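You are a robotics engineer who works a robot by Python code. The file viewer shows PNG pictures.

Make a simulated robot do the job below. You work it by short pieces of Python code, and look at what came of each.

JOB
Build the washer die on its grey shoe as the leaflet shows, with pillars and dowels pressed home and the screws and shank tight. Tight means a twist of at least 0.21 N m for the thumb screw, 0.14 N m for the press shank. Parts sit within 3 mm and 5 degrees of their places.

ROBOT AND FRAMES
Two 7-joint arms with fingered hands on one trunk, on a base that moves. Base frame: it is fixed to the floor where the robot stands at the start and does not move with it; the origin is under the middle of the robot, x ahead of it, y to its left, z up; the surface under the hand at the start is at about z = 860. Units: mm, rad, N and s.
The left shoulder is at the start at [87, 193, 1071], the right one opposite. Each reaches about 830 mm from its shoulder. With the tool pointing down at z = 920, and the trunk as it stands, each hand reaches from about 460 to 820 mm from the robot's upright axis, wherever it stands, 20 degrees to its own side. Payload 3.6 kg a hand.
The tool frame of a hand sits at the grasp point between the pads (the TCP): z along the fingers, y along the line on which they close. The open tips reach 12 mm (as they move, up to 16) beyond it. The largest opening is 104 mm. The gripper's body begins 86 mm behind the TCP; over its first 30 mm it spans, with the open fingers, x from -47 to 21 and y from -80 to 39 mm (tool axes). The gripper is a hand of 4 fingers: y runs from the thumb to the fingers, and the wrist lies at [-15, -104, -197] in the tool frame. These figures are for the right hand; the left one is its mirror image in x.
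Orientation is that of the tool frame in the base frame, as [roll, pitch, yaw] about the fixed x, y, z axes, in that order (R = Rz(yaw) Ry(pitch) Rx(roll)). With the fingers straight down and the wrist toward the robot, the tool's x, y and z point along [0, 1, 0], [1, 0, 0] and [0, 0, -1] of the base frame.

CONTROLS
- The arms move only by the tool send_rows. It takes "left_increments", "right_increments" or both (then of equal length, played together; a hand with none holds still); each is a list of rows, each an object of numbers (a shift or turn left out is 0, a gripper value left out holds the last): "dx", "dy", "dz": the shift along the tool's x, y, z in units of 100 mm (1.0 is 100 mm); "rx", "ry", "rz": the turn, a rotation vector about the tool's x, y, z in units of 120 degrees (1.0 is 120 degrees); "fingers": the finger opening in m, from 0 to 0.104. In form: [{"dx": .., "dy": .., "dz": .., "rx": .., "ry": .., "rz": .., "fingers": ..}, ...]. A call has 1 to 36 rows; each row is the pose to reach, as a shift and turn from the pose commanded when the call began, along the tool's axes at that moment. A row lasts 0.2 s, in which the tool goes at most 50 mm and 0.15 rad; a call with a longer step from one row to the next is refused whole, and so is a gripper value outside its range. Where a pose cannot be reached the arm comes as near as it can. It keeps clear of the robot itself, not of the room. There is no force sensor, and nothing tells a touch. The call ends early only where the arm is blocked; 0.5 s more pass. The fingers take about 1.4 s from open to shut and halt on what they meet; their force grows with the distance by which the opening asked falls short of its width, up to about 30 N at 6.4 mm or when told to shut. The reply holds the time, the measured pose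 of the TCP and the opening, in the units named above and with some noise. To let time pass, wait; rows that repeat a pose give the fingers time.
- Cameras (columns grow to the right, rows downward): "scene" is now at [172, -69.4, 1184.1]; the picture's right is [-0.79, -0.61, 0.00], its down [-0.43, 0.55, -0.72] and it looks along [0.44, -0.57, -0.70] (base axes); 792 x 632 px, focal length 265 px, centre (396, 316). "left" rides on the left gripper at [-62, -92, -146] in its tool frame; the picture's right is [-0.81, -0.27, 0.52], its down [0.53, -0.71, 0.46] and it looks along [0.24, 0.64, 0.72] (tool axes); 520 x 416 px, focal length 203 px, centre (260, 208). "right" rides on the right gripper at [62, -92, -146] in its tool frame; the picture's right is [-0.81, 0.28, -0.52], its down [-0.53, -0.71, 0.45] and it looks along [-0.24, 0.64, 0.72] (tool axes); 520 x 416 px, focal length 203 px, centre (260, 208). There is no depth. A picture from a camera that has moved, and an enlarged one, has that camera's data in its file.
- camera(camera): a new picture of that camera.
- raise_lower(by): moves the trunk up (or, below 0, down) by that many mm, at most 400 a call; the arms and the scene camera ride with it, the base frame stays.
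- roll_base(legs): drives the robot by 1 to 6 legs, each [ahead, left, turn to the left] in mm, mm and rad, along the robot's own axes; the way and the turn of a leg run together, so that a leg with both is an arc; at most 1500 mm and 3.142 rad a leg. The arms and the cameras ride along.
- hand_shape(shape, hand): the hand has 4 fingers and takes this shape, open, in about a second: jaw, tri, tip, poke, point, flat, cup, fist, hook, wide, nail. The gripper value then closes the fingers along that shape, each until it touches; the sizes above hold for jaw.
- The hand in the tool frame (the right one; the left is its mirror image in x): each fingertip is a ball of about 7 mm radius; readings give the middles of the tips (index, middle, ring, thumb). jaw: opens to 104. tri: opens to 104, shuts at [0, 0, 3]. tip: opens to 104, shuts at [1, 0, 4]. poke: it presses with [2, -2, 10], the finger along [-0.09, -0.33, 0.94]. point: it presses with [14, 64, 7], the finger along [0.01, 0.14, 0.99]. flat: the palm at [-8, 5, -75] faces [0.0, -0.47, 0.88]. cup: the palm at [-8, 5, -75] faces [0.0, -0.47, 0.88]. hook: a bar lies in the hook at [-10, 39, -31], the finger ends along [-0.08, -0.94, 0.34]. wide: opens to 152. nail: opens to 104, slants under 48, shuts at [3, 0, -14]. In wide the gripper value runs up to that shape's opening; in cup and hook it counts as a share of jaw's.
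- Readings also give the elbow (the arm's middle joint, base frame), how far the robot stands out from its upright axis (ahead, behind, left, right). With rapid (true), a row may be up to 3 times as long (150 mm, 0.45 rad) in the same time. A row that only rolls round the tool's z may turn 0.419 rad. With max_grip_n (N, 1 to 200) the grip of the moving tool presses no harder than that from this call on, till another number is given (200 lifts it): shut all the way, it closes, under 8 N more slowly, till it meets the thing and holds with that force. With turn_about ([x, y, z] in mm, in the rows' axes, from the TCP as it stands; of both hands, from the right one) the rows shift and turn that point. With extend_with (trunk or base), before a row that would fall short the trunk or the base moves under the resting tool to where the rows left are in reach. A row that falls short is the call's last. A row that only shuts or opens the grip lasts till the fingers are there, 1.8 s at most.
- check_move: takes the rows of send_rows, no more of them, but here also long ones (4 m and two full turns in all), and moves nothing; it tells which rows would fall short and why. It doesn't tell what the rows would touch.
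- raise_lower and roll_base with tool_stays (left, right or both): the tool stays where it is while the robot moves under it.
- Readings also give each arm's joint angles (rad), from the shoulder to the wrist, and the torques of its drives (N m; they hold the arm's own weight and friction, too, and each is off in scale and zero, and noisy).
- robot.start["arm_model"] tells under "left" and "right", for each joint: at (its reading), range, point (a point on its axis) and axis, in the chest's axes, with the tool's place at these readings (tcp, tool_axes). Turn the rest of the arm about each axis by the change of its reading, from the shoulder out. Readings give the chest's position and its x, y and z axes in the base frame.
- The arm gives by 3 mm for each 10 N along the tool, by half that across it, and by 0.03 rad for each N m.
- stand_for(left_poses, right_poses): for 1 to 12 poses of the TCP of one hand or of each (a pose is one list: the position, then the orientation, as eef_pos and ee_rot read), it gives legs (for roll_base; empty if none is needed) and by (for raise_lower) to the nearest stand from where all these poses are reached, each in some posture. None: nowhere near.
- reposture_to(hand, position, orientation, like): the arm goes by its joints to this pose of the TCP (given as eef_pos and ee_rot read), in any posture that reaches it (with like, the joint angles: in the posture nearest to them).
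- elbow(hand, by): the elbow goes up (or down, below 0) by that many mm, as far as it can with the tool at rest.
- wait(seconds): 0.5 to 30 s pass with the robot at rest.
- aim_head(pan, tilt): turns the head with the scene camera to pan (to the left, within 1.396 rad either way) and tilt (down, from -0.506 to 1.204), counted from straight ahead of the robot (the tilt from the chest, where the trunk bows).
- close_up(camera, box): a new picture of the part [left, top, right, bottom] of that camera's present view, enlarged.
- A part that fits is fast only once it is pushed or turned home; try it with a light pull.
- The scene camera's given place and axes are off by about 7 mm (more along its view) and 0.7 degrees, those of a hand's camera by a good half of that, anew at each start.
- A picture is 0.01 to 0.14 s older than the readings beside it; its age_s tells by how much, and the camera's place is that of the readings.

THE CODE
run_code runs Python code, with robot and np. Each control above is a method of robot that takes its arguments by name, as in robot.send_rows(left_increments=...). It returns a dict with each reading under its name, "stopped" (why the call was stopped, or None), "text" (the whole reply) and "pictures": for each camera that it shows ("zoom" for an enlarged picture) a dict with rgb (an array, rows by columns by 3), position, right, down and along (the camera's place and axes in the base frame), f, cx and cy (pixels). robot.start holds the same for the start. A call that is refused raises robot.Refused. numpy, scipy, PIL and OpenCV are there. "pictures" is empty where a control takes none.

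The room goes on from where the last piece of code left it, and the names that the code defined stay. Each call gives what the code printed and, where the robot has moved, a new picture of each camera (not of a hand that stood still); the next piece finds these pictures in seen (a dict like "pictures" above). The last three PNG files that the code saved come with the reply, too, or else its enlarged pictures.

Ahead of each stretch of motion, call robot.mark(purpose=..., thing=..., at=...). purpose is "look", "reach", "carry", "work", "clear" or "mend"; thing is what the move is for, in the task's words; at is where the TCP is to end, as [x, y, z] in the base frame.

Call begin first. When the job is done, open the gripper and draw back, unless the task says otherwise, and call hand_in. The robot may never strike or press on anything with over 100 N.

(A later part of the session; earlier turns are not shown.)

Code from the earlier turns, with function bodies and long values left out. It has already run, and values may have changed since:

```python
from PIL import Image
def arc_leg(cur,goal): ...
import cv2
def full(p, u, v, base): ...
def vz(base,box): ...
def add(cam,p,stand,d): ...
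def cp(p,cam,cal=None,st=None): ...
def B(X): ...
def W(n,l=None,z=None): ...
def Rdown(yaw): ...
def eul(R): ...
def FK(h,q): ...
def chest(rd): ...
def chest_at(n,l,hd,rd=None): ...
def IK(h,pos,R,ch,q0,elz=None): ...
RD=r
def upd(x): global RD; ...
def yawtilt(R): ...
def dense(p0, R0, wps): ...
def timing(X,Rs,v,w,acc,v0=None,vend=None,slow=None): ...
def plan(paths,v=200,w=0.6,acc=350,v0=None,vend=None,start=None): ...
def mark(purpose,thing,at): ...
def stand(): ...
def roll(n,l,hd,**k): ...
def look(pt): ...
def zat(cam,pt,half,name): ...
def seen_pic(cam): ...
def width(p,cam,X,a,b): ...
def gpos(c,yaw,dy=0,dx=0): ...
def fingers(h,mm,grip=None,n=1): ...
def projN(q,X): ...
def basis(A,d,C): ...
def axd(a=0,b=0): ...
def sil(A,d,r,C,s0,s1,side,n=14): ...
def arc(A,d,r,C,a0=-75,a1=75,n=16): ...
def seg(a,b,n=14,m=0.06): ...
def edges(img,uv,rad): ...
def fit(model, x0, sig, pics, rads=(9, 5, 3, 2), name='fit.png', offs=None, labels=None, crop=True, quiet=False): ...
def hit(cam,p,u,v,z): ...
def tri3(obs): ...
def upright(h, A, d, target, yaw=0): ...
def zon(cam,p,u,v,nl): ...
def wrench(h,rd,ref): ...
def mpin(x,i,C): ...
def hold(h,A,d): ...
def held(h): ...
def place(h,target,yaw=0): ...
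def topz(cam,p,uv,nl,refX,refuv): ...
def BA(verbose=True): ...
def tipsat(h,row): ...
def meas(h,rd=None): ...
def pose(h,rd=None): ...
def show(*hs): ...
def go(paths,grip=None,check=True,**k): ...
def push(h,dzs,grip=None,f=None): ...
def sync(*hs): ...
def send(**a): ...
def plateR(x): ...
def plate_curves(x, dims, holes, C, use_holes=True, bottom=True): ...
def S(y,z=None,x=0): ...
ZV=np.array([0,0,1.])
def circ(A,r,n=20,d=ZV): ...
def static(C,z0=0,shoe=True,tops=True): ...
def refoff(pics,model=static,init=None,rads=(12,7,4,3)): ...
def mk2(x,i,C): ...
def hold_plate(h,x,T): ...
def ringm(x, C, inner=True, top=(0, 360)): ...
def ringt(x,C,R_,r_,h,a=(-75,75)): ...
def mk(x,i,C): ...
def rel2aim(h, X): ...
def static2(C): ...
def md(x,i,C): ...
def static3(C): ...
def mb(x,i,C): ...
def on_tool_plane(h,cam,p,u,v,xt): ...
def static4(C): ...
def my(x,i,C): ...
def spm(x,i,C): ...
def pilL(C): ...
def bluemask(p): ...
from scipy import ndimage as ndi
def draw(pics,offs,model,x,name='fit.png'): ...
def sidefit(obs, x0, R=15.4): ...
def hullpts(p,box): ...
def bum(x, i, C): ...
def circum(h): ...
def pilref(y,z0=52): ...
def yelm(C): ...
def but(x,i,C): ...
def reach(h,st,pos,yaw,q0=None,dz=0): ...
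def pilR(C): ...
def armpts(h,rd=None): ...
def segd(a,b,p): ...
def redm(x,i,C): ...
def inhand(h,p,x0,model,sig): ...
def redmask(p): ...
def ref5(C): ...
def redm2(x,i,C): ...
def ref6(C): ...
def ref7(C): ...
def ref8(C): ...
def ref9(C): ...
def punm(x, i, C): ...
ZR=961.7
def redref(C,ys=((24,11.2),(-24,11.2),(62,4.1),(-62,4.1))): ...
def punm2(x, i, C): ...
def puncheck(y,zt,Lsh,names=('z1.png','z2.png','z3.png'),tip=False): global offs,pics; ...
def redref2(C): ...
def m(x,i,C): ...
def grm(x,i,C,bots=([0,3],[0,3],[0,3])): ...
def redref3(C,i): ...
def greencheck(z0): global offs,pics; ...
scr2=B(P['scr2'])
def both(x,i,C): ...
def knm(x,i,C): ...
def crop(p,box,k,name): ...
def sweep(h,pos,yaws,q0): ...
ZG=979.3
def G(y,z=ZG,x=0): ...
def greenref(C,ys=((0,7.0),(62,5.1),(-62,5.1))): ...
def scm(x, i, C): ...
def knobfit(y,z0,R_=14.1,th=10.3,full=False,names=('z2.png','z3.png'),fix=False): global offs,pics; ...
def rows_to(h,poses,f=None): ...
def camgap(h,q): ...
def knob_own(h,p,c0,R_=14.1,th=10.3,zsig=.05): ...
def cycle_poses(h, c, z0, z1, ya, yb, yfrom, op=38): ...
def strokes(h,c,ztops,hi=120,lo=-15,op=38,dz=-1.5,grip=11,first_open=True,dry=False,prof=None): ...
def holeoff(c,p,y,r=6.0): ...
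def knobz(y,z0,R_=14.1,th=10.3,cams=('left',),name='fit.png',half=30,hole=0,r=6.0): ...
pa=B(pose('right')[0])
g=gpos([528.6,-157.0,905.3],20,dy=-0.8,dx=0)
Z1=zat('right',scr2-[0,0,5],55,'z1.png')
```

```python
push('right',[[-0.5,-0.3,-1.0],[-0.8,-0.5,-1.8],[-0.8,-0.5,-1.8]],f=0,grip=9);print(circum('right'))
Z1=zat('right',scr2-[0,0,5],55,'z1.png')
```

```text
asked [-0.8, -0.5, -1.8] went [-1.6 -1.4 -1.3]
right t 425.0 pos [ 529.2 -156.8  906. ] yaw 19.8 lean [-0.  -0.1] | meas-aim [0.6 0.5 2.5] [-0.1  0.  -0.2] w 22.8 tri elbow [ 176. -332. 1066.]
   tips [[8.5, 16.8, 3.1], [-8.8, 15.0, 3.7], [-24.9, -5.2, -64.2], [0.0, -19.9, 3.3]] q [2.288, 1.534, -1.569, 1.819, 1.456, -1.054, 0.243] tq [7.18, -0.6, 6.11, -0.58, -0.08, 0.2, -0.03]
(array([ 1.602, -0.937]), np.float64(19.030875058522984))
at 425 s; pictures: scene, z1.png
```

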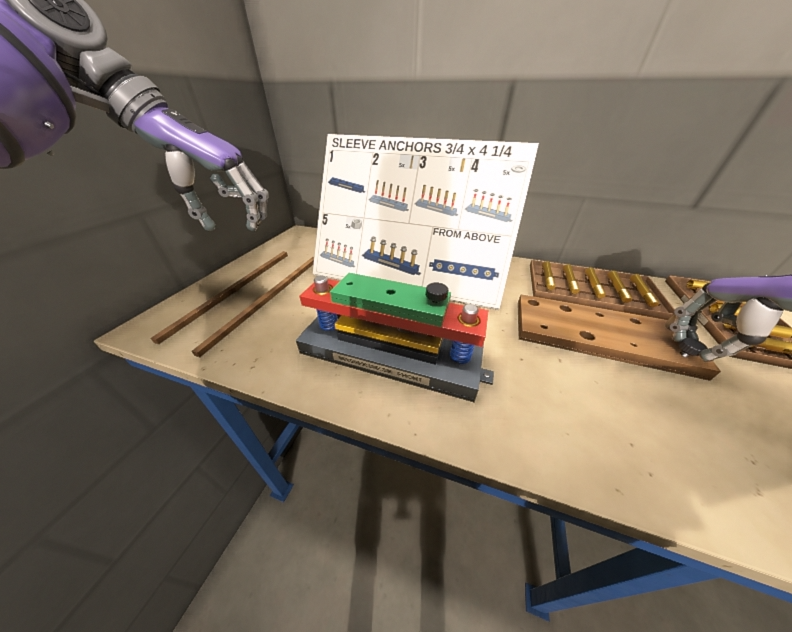

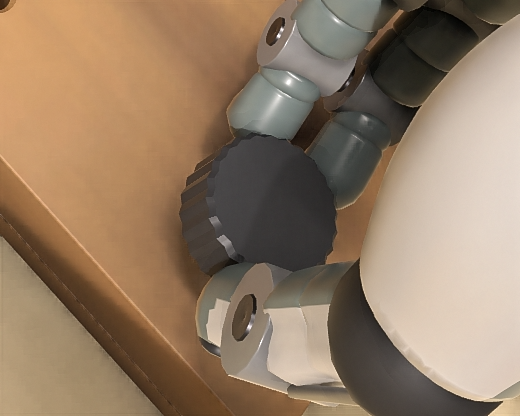

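```python
pa=B(pose('right')[0])
g=gpos(G(62,1024.5),120,dy=-0.7,dx=1.5)
mark('carry','thumb screw into the left hole of the green plate',g)
go({'right':[([*pa[:2],935],20,None,5),([pa[0]-5,pa[1]+10,1045],30,None,65),([*g[:2],1050],120,None,22),(g,120,None,0)]},v=220,w=0.7,v0=(22,50))
Z1=zat('right',G(62,1000),70,'z1.png');Z2=zat('scene',G(55,1000),40,'z2.png');Z3=zat('left',G(62,1000),40,'z3.png')
```

```text
right t 429.4 pos [ 405.4  342.3 1026.1] yaw 120.1 lean [-0.1 -0.2] | meas-aim [-0.4  1.1  1.6] [-0.2  0.1  0.1] w 21.6 tri elbow [ 356.   13. 1129.]
   tips [[7.8, 17.1, 3.5], [-8.8, 15.0, 3.7], [-25.7, -4.2, -65.3], [-0.4, -19.9, 1.9]] q [2.34, 0.18, -1.306, 1.133, 2.07, -1.461, -0.787] tq [18.41, 0.87, 6.43, -0.53, 0.49, 0.51, 0.06]
at 429 s; pictures: scene, right, z1.png, z2.png, z3.png
```

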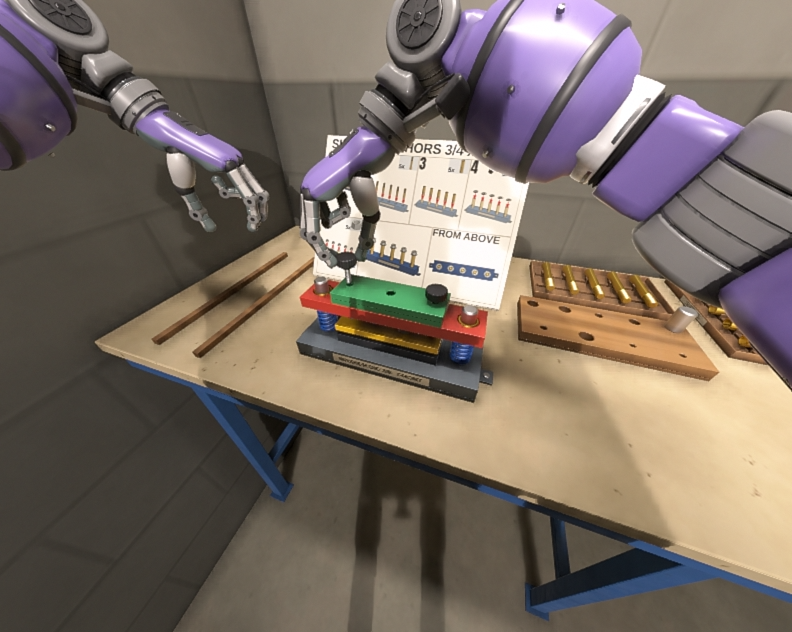

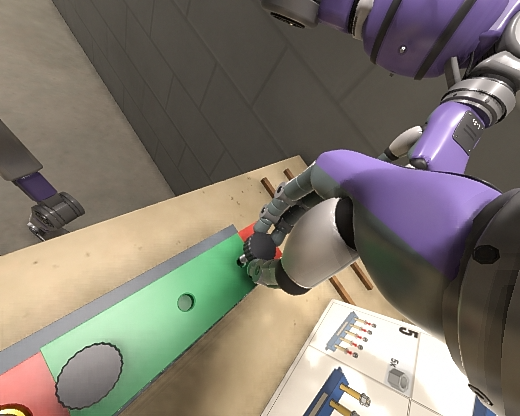

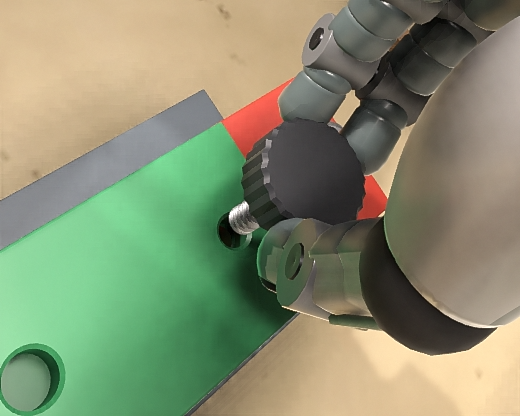

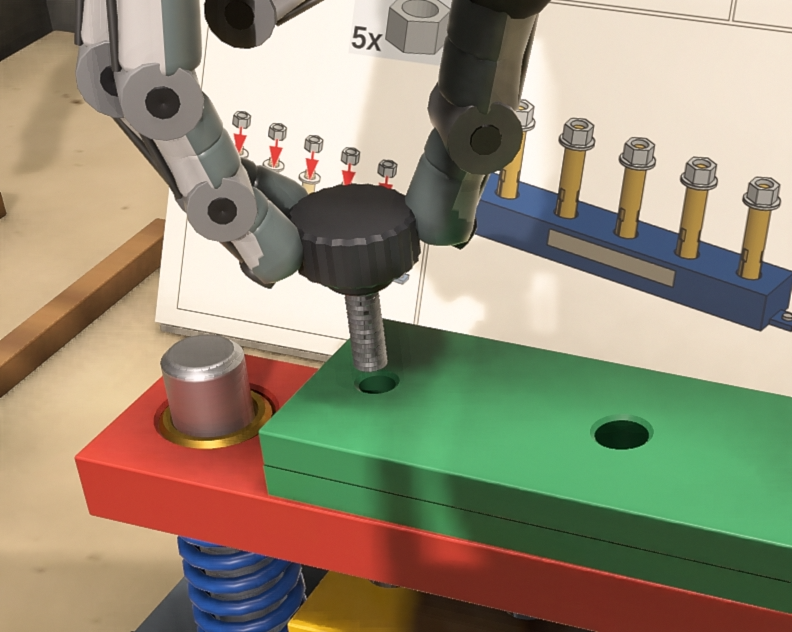

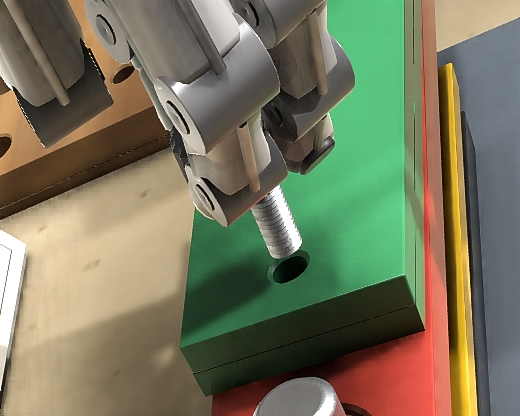

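```python
pics=[('right',Z1),('scene',Z2),('left',Z3)]
def gref(C,i):
    f=lambda x,y,z=ZG: G(y,z,x)
    if i==0: return [circ(G(0),7.0,24),seg(f(-28,0),f(-28,78.1),24),seg(f(-28,78.1),f(-12,78.1),8),seg(f(28,0),f(28,45),12),arc(G(62),ZV,5.1,C,-100,100,12)]
    if i==1: return [circ(G(0),7.0,24),circ(G(62),5.1,20),seg(f(-28,-10),f(-28,78.1),24),seg(f(-28,78.1),f(15,78.1),12),seg(f(28,-10),f(28,70),20)]
    return [circ(G(62),5.1,20),seg(f(-28,0),f(-28,78.1),24),seg(f(-28,78.1),f(28,78.1),20),seg(f(28,35),f(28,78.1),12)]
offs=[refoff([pics[i]],lambda C: gref(C,i),rads=(12,9,6,4,3))[0] for i in range(3)]
draw(pics,offs,lambda x,i,C: gref(C,i),None,'z1.png')
tb=tri3([('scene',Z2,371,365),('left',Z3,286,249)]);tt=tri3([('scene',Z2,353,212),('right',Z1,316,172)])
def scm2(x,i,C):
    A=np.array(x[:3]);d=axd(x[3],x[4]);T=A+d*x[5];o=[]
    if i: o+=[sil(A,d,3.9,C,1.5,15,1,14),sil(A,d,3.9,C,1.5,15,-1,14),arc(A+d*0.3,d,3.5,C,-60,60,10)]
    if i<2: o+=[arc(T-d*.4,d,14.1,C,95,265,22),arc(T-d*10.3,d,14.1,C,-80,80,18)]
    return o
dd=(tt-tb)/(tt-tb)[2];print(dd)
xs=fit(scm2,[*tb,dd[0],dd[1],40],[2,2,1,.05,.05,1],pics,rads=(7,5,4,3,2),offs=offs)
print('foot off',xs[:3]-G(62,0),np.degrees(xs[3:5]))
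```

```text
right off [8.7 0.4] inl 45 / 67 sd [0.34 0.24]
scene off [ 1.6 -5.8] inl 77 / 90 sd [0.4  0.17]
left off [ 1.  -6.7] inl 71 / 77 sd [0.2  0.22]
tri [403.2 339.7 986.5] [[-0.8, 1.4], [-1.4, -0.8]]
tri [ 404.   340.5 1026. ] [[-3.3, -2.5], [-2.8, 2.5]]
[0.019 0.02  1.   ]
fit [403.564 340.208 984.905  -0.016  -0.001  39.598] sd [0.057 0.068 0.091 0.004 0.004 0.12 ] med px 0.26
foot off [ -1.287   0.329 984.905] [-0.908 -0.054]
at 429 s; pictures: z1.png, fit.png
```

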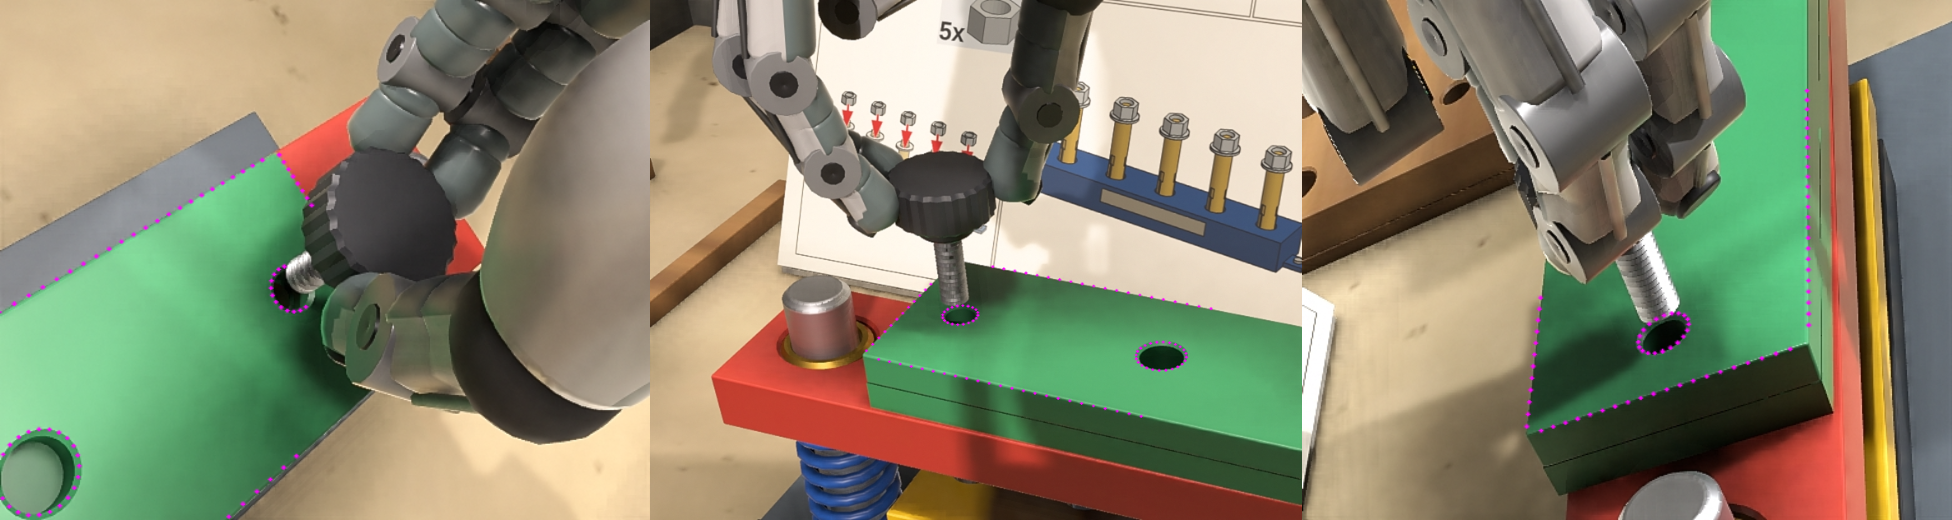

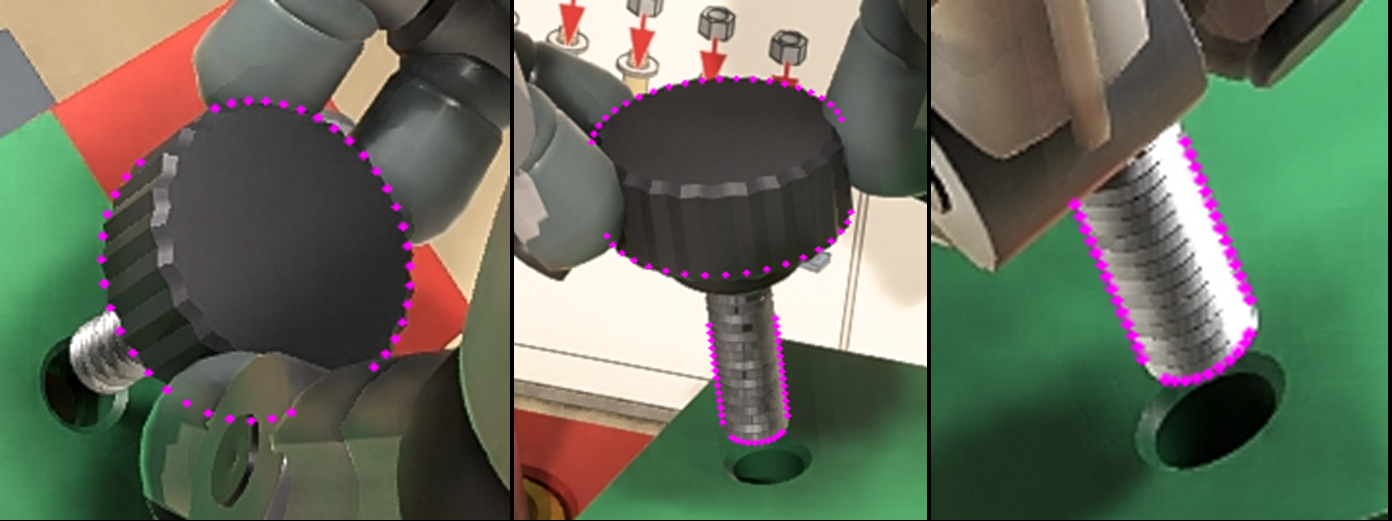

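```python
d=axd(xs[3],xs[4]);T=xs[:3]+d*xs[5]
xc=fit(lambda x,i,C:[arc(T-d*x[0],d,x[1],C,-60,60,14)],[16,8],[2,1],pics[1:2],rads=(5,3,2),offs=offs[1:2],name=None);print('collar foot below knob top',xc)
hold('right',xs[:3],d)
p1,R1=place('right',G(62,981.5));p2,R2=place('right',G(62,974));p3,R3=place('right',G(62,966));p4,R4=place('right',G(62,964,-2.4))
RD0=RD
go({'right':[(p1,R1,None,0.5),(p2,R2,None,0.5),(p3,R3,None,1),(p4,R4,None,0)]},v=20,w=0.1,acc=80,v0=(10,10),vend=(4,6))
print(wrench('right',RD,RD0))
Z2=zat('scene',G(62,980),30,'z2.png');Z3=zat('left',G(70,975),30,'z3.png')
```

```text
fit [16.566  7.433] sd [0.364 0.492] med px 0.21
collar foot below knob top [16.566  7.433]
in tool [ 2.5  0.2 39.6] [ 0.014  0.007 -1.   ]
right t 432.0 pos [ 405.8  340.9 1005.6] yaw 120.0 lean [-0.8  0.2] | meas-aim [ 0.5 -0.1  2. ] [ 0.3 -0.1 -0. ] w 21.2 tri elbow [ 362.    6. 1114.]
   tips [[7.8, 17.1, 3.5], [-8.6, 15.7, 5.1], [-25.7, -4.2, -65.3], [-0.4, -19.9, 1.9]] q [2.293, 0.199, -1.307, 1.173, 2.049, -1.429, -0.789] tq [18.03, 0.7, 6.41, 0.07, 0.67, 0.32, 0.13]
(array([-2.3, -1.2, -0.6]), array([ 0.15, -0.19, -0.16]))
at 432 s; pictures: scene, right, z2.png, z3.png
```

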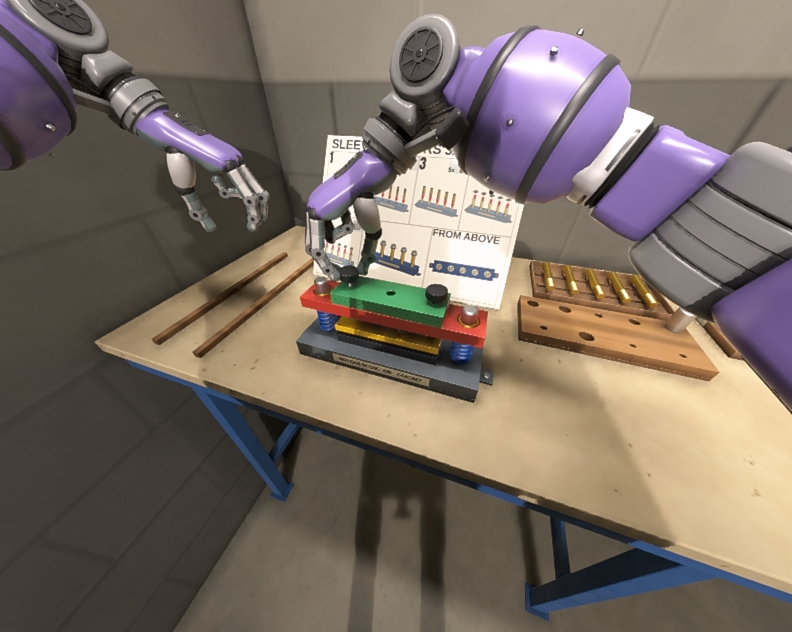

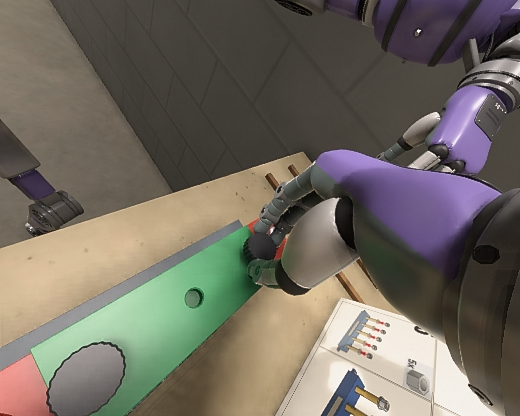

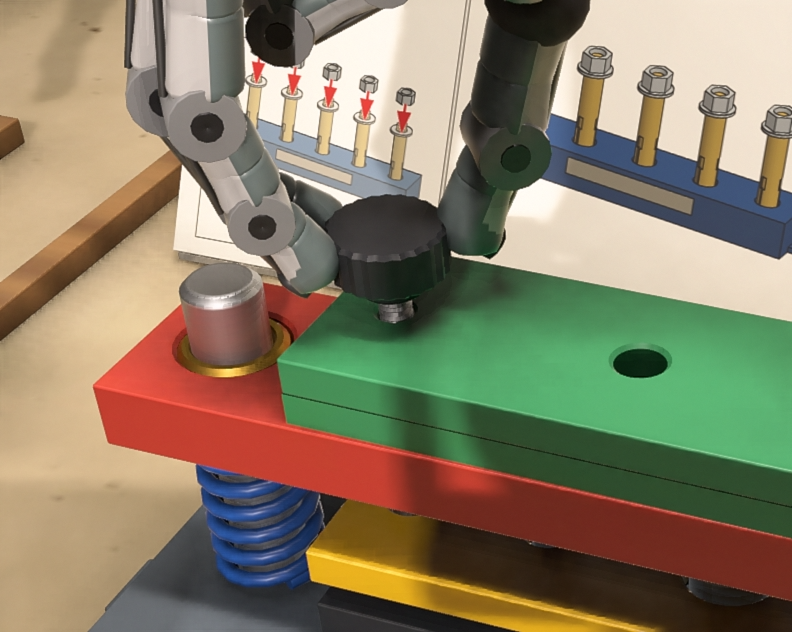

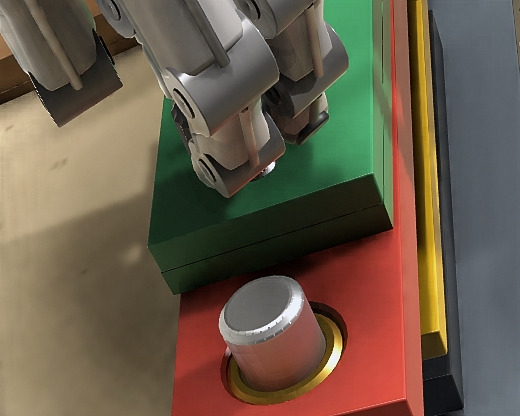

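```python
push('right',[[-0.7,0,-0.2],[-1.4,0,-0.5],[-2.0,0,-0.8]],grip=12)
print(wrench('right',RD,RD0))
Z2=zat('scene',G(62,980),30,'z2.png');Z3=zat('left',G(70,975),30,'z3.png')
```

```text
asked [-2.0, 0, -0.8] went [-1.4 -0.1 -1.7]
right t 433.0 pos [ 404.4  340.8 1003.9] yaw 120.0 lean [-0.8  0.2] | meas-aim [ 1.1 -0.1  1.1] [ 0.3 -0.1 -0. ] w 17.2 tri elbow [ 365.    7. 1112.]
   tips [[9.1, 14.4, 3.6], [-8.1, 13.6, 3.8], [-25.7, -4.2, -65.3], [-1.4, -16.6, 1.6]] q [2.292, 0.202, -1.307, 1.183, 2.047, -1.426, -0.784] tq [18.78, -0.22, 6.63, 0.17, 0.97, 0.07, 0.15]
(array([-2.2, -0.3,  1.1]), array([-0.29, -0.01,  0.11]))
at 433 s; pictures: scene, right, z2.png, z3.png
```

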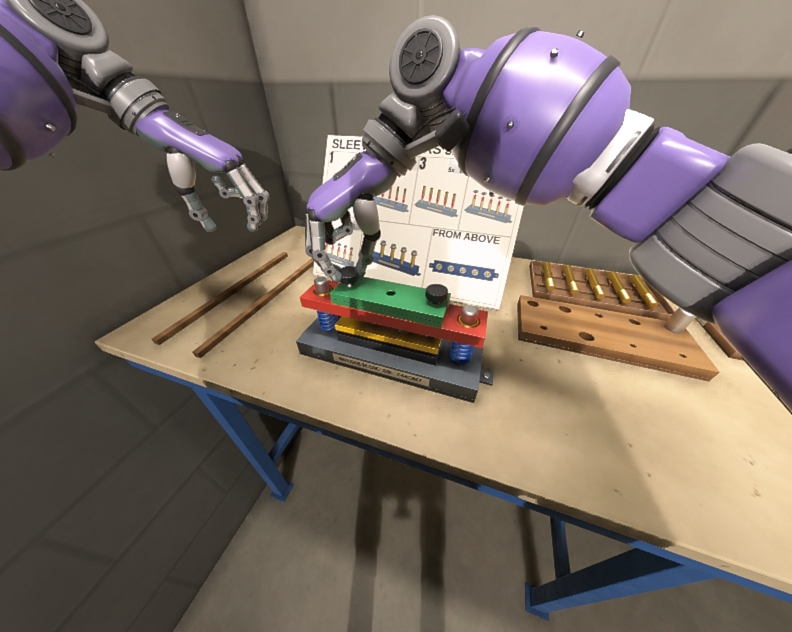

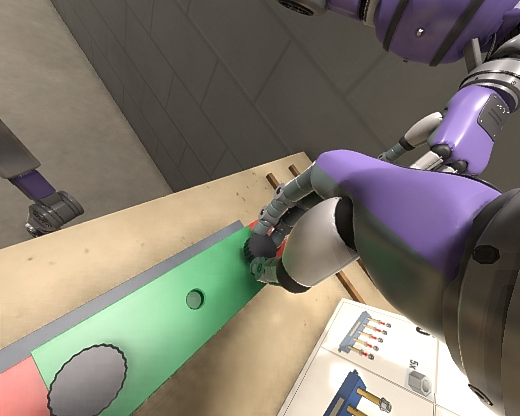

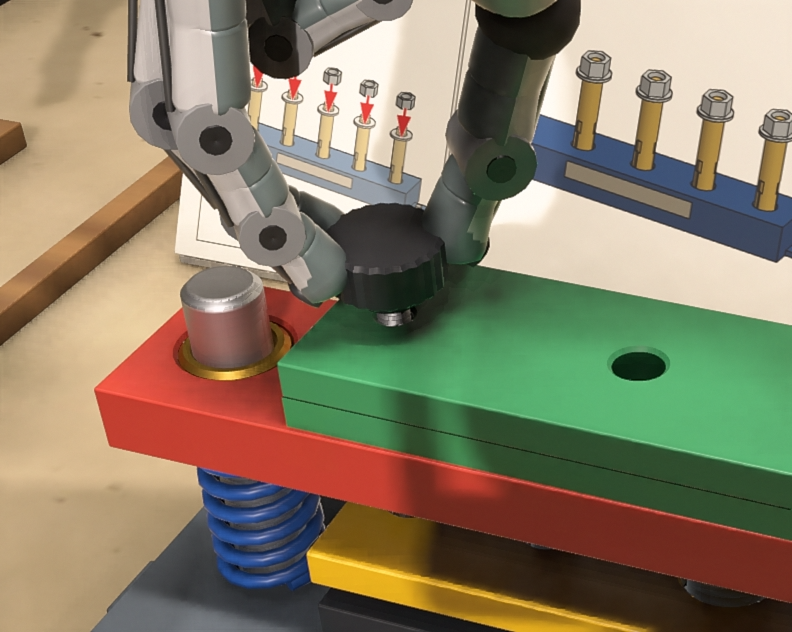

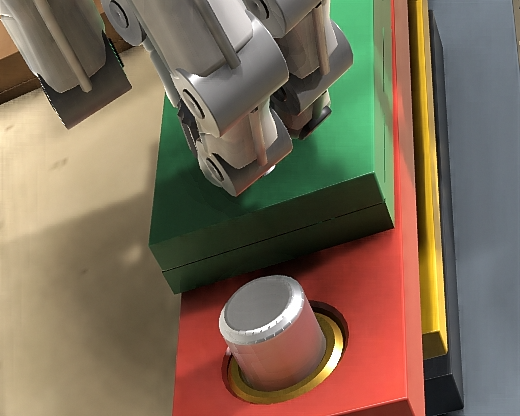

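```python
push('right',[[-0.7,0,0],[-1.4,0,0],[-2.0,0,0]])
print(wrench('right',RD,RD0))
Z2=zat('scene',G(62,980),30,'z2.png');Z3=zat('left',G(70,975),30,'z3.png')
```

```text
asked [-2.0, 0, 0] went [-0.9 -0.3 -1.8]
right t 434.0 pos [ 403.5  340.5 1002.1] yaw 120.0 lean [-0.7  0.2] | meas-aim [ 2.2 -0.5 -0.7] [ 0.2 -0.2 -0. ] w 15.4 tri elbow [ 364.    2. 1114.]
   tips [[8.4, 13.4, 3.3], [-9.5, 13.0, 3.7], [-25.7, -4.2, -65.3], [-1.8, -16.2, 2.1]] q [2.292, 0.204, -1.306, 1.192, 2.046, -1.424, -0.777] tq [18.82, -0.21, 6.92, 0.94, 1.4, -0.03, 0.24]
(array([-5.3, -2. ,  1.2]), array([ 0.05, -0.21, -0.1 ]))
at 434 s; pictures: scene, z2.png, z3.png
```

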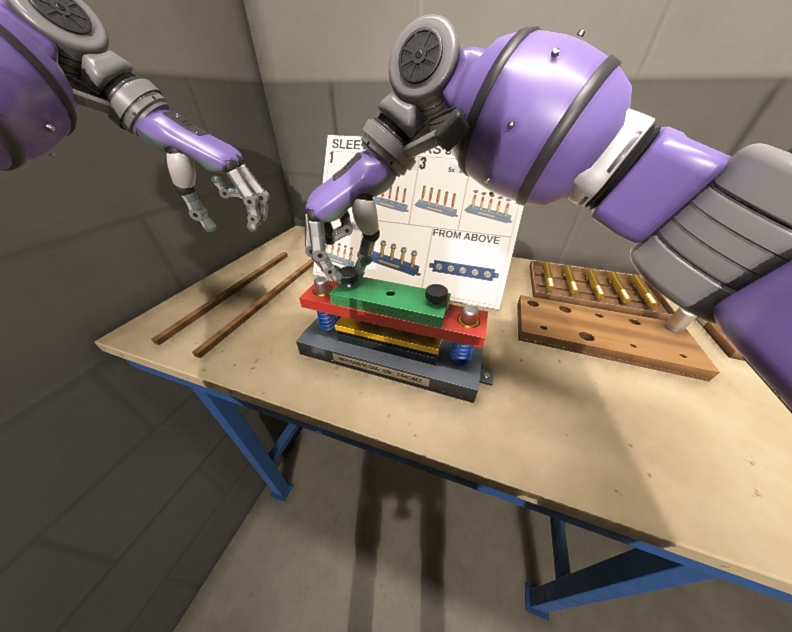

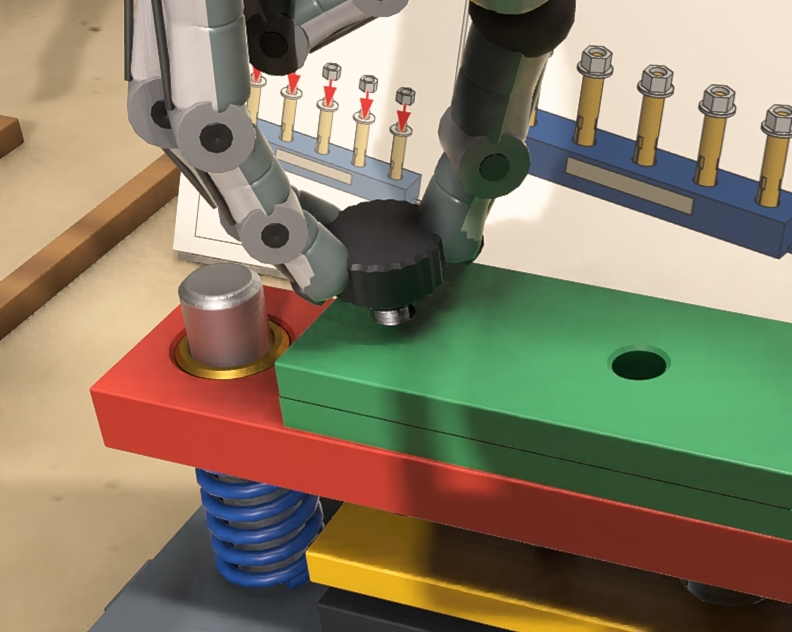

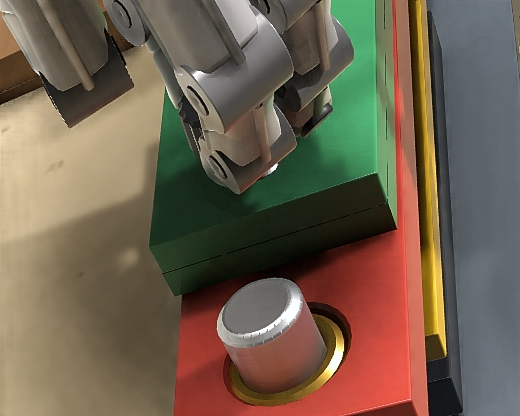

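```python
def step_left(name='z3.png'):
    Z=zat('left',G(78,965),10,name);a=Z['rgb'].astype(float);q=cp(Z,'left')
    red=(a[...,0]>a[...,1]*1.6)&(a[...,0]>60);grn=(a[...,1]>a[...,0]*1.05)&(a[...,1]>a[...,2]*1.15)&~red
    uv=projN(q,np.array([G(78.1,ZR,28),G(78.1,ZR,-28)]));sc=np.linalg.norm(uv[0]-uv[1])/56
    u0,v0=uv[0].astype(int);sub=(slice(v0-25,v0+45),slice(u0-30,u0+30))
    Image.fromarray(np.hstack([cv2.resize(Z['rgb'][int(v)-35:int(v)+35,int(u)-35:int(u)+35],None,fx=8,fy=8,interpolation=cv2.INTER_CUBIC) for u,v in uv])).save(name);print('px per mm in the crop',round(sc*8,1))
step_left('z1.png')
push('right',[[-0.7,0,0],[-1.4,0,0],[-2.0,0,0]])
print(wrench('right',RD,RD0))
step_left('z2.png');Z2=zat('scene',G(62,980),30,'z3.png')
```

```text
px per mm in the crop 33.0
asked [-2.0, 0, 0] went [-2.   0.3 -0.5]
right t 434.7 pos [ 401.5  340.8 1001.6] yaw 119.9 lean [-0.5  0.1] | meas-aim [ 2.2 -0.2 -1.2] [ 0.2 -0.4 -0.1] w 14.2 tri elbow [ 364.    5. 1114.]
   tips [[9.5, 12.8, 2.9], [-8.1, 12.2, 3.9], [-25.7, -4.2, -65.3], [-2.7, -15.9, 1.9]] q [2.29, 0.206, -1.306, 1.199, 2.044, -1.421, -0.771] tq [17.15, -1.13, 6.38, 1.72, 1.72, -0.24, 0.34]
(array([-8.1, -2.2, -1.4]), array([ 0.19, -0.21, -0.19]))
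px per mm in the crop 33.2
at 435 s; pictures: scene, z1.png, z2.png, z3.png
```

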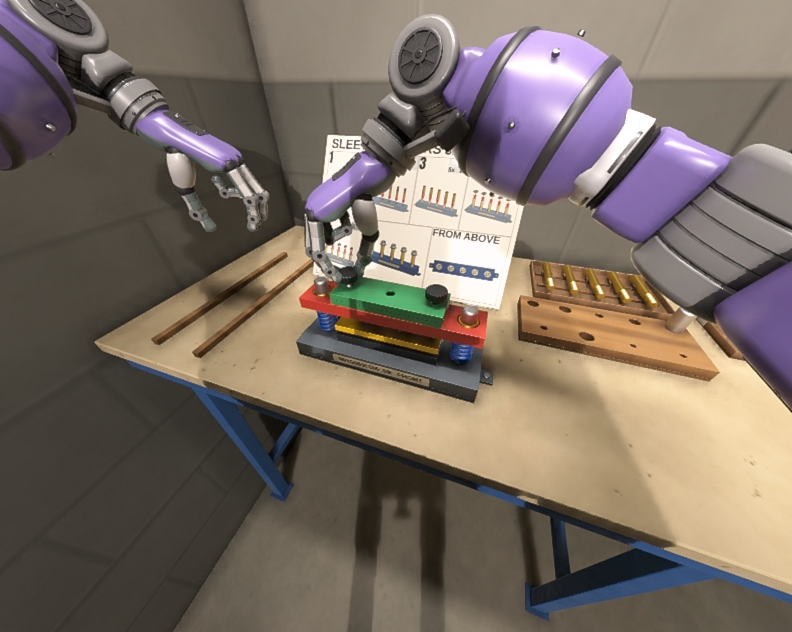

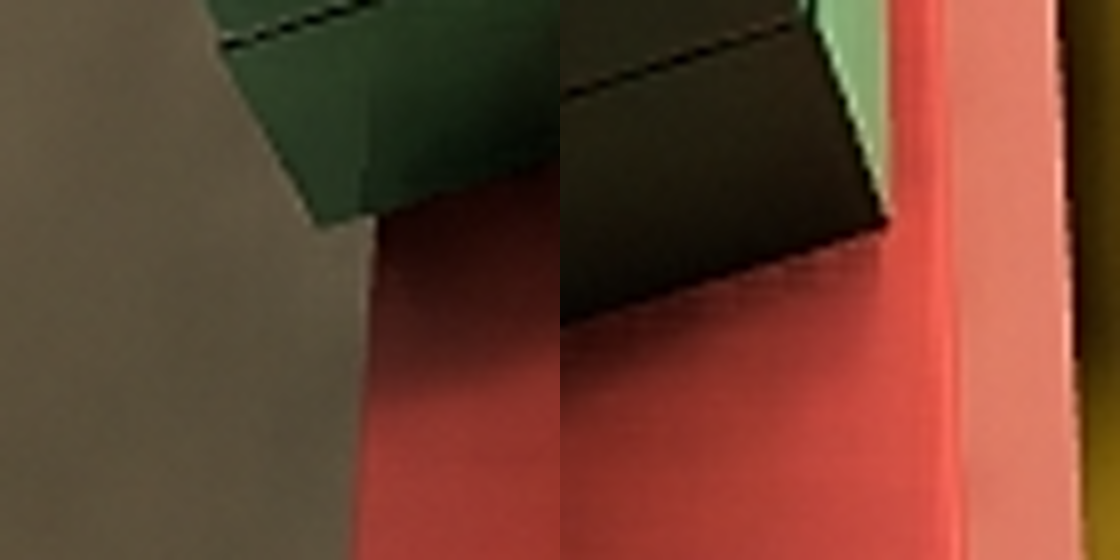

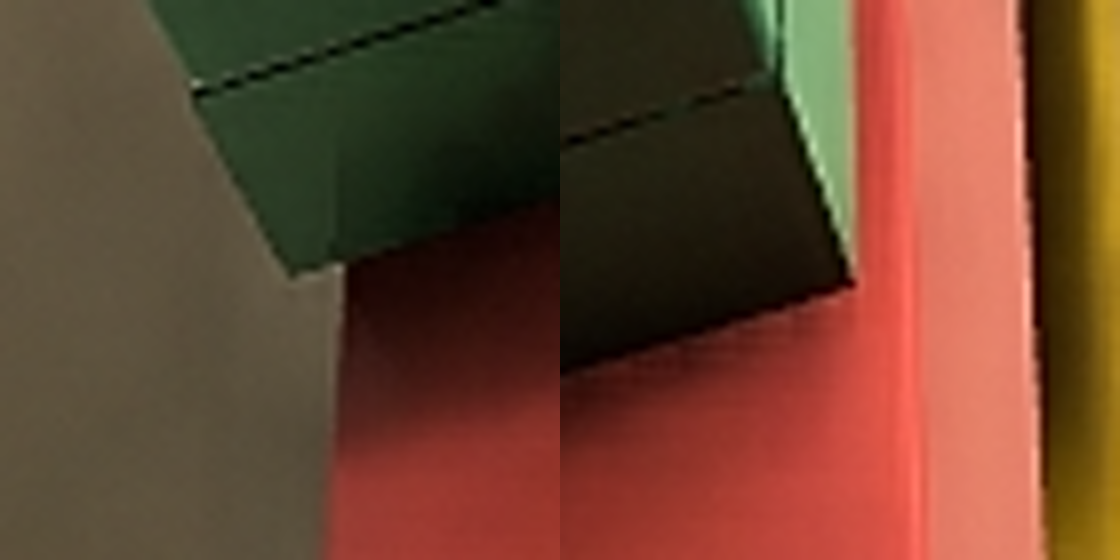

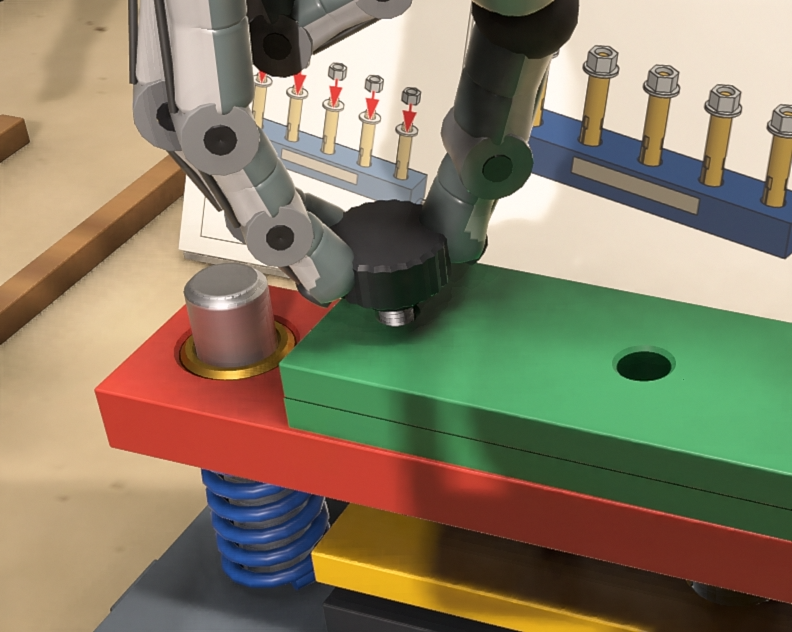

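```python
push('right',[[0,0,1.2],[-0.6,0,2.2],[-1.3,0,2.4],[-2.0,0,2.4]])
print(wrench('right',RD,RD0))
step_left('z2.png');Z2=zat('scene',G(62,980),30,'z3.png');Z1=zat('right',G(62,1000),55,'z1.png')
```

```text
asked [-2.0, 0, 2.4] went [-2.3  1.2  4.5]
right t 436.0 pos [ 399.2  342.  1006.1] yaw 119.9 lean [-0.6  0.2] | meas-aim [1.9 1.  0.9] [ 0.3 -0.3 -0.1] w 12.6 tri elbow [ 361.    1. 1117.]
   tips [[8.3, 14.7, 3.9], [-10.3, 10.4, 3.9], [-25.7, -4.2, -65.3], [-2.7, -15.0, 1.9]] q [2.327, 0.213, -1.34, 1.206, 2.086, -1.403, -0.77] tq [17.3, -1.12, 6.33, 1.32, 1.68, -0.35, 0.27]
(array([-6.2, -1.7, -1. ]), array([-0.02,  0.07,  0.08]))
px per mm in the crop 33.0
at 436 s; pictures: scene, right, z2.png, z3.png, z1.png
```

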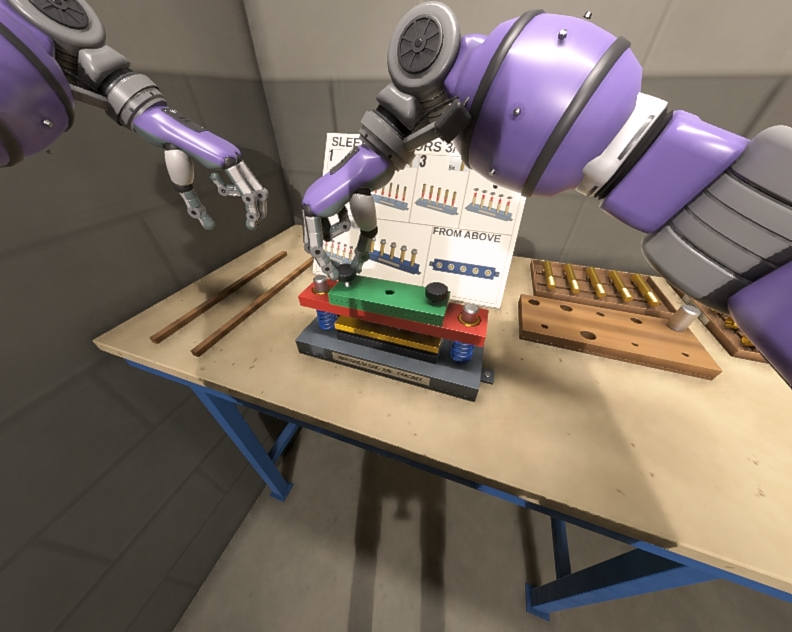

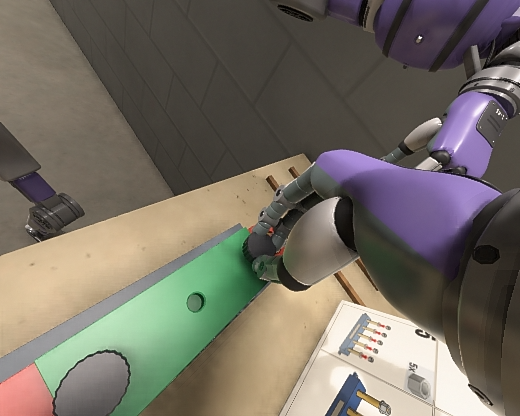

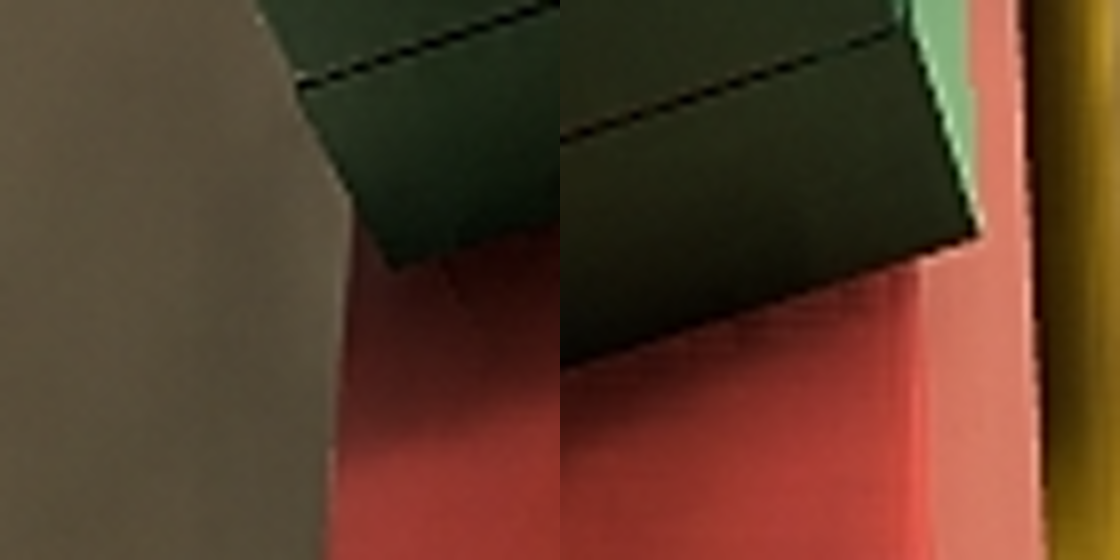

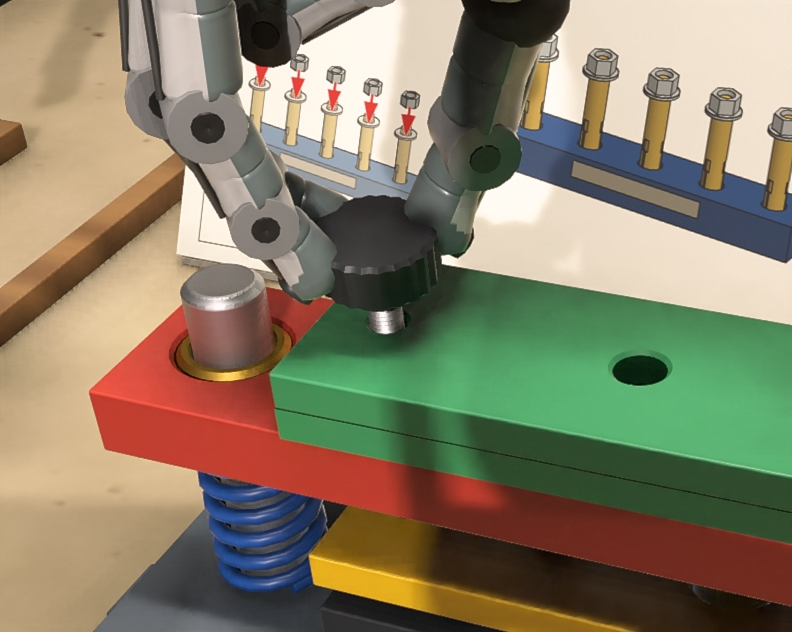

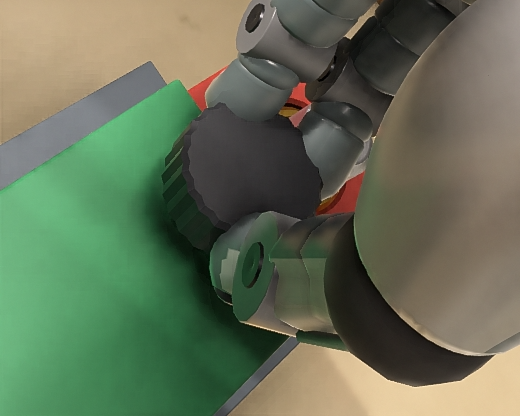

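```python
push('right',[[1.5,0,0],[3.2,0,-0.5],[4.6,0,-1.8],[5.6,0,-3.4],[6.4,0,-4.8],[7.2,0,-5.6],[8.0,0,-6.0]],grip=10)
print(wrench('right',RD,RD0))
step_left('z2.png');Z2=zat('scene',G(62,980),30,'z3.png');Z1=zat('right',G(62,1000),55,'z1.png')
```

```text
asked [8.0, 0, -6.0] went [ 6.7 -1.  -5.1]
right t 437.9 pos [ 406.  341. 1001.] yaw 119.9 lean [-0.8  0.2] | meas-aim [0.6 0.  1.8] [ 0.3 -0.1 -0.1] w 10.9 tri elbow [ 364.    3. 1116.]
   tips [[8.7, 14.9, 4.9], [-10.5, 5.7, 2.7], [-25.7, -4.2, -65.3], [-1.9, -13.3, 1.6]] q [2.314, 0.204, -1.339, 1.175, 2.08, -1.412, -0.798] tq [17.06, 1.42, 5.43, -0.32, 0.21, 0.05, 0.02]
(array([-0.7, -2.1, -2.8]), array([ 0.16, -0.12, -0.07]))
px per mm in the crop 32.9
at 438 s; pictures: scene, right, z2.png, z3.png, z1.png
```

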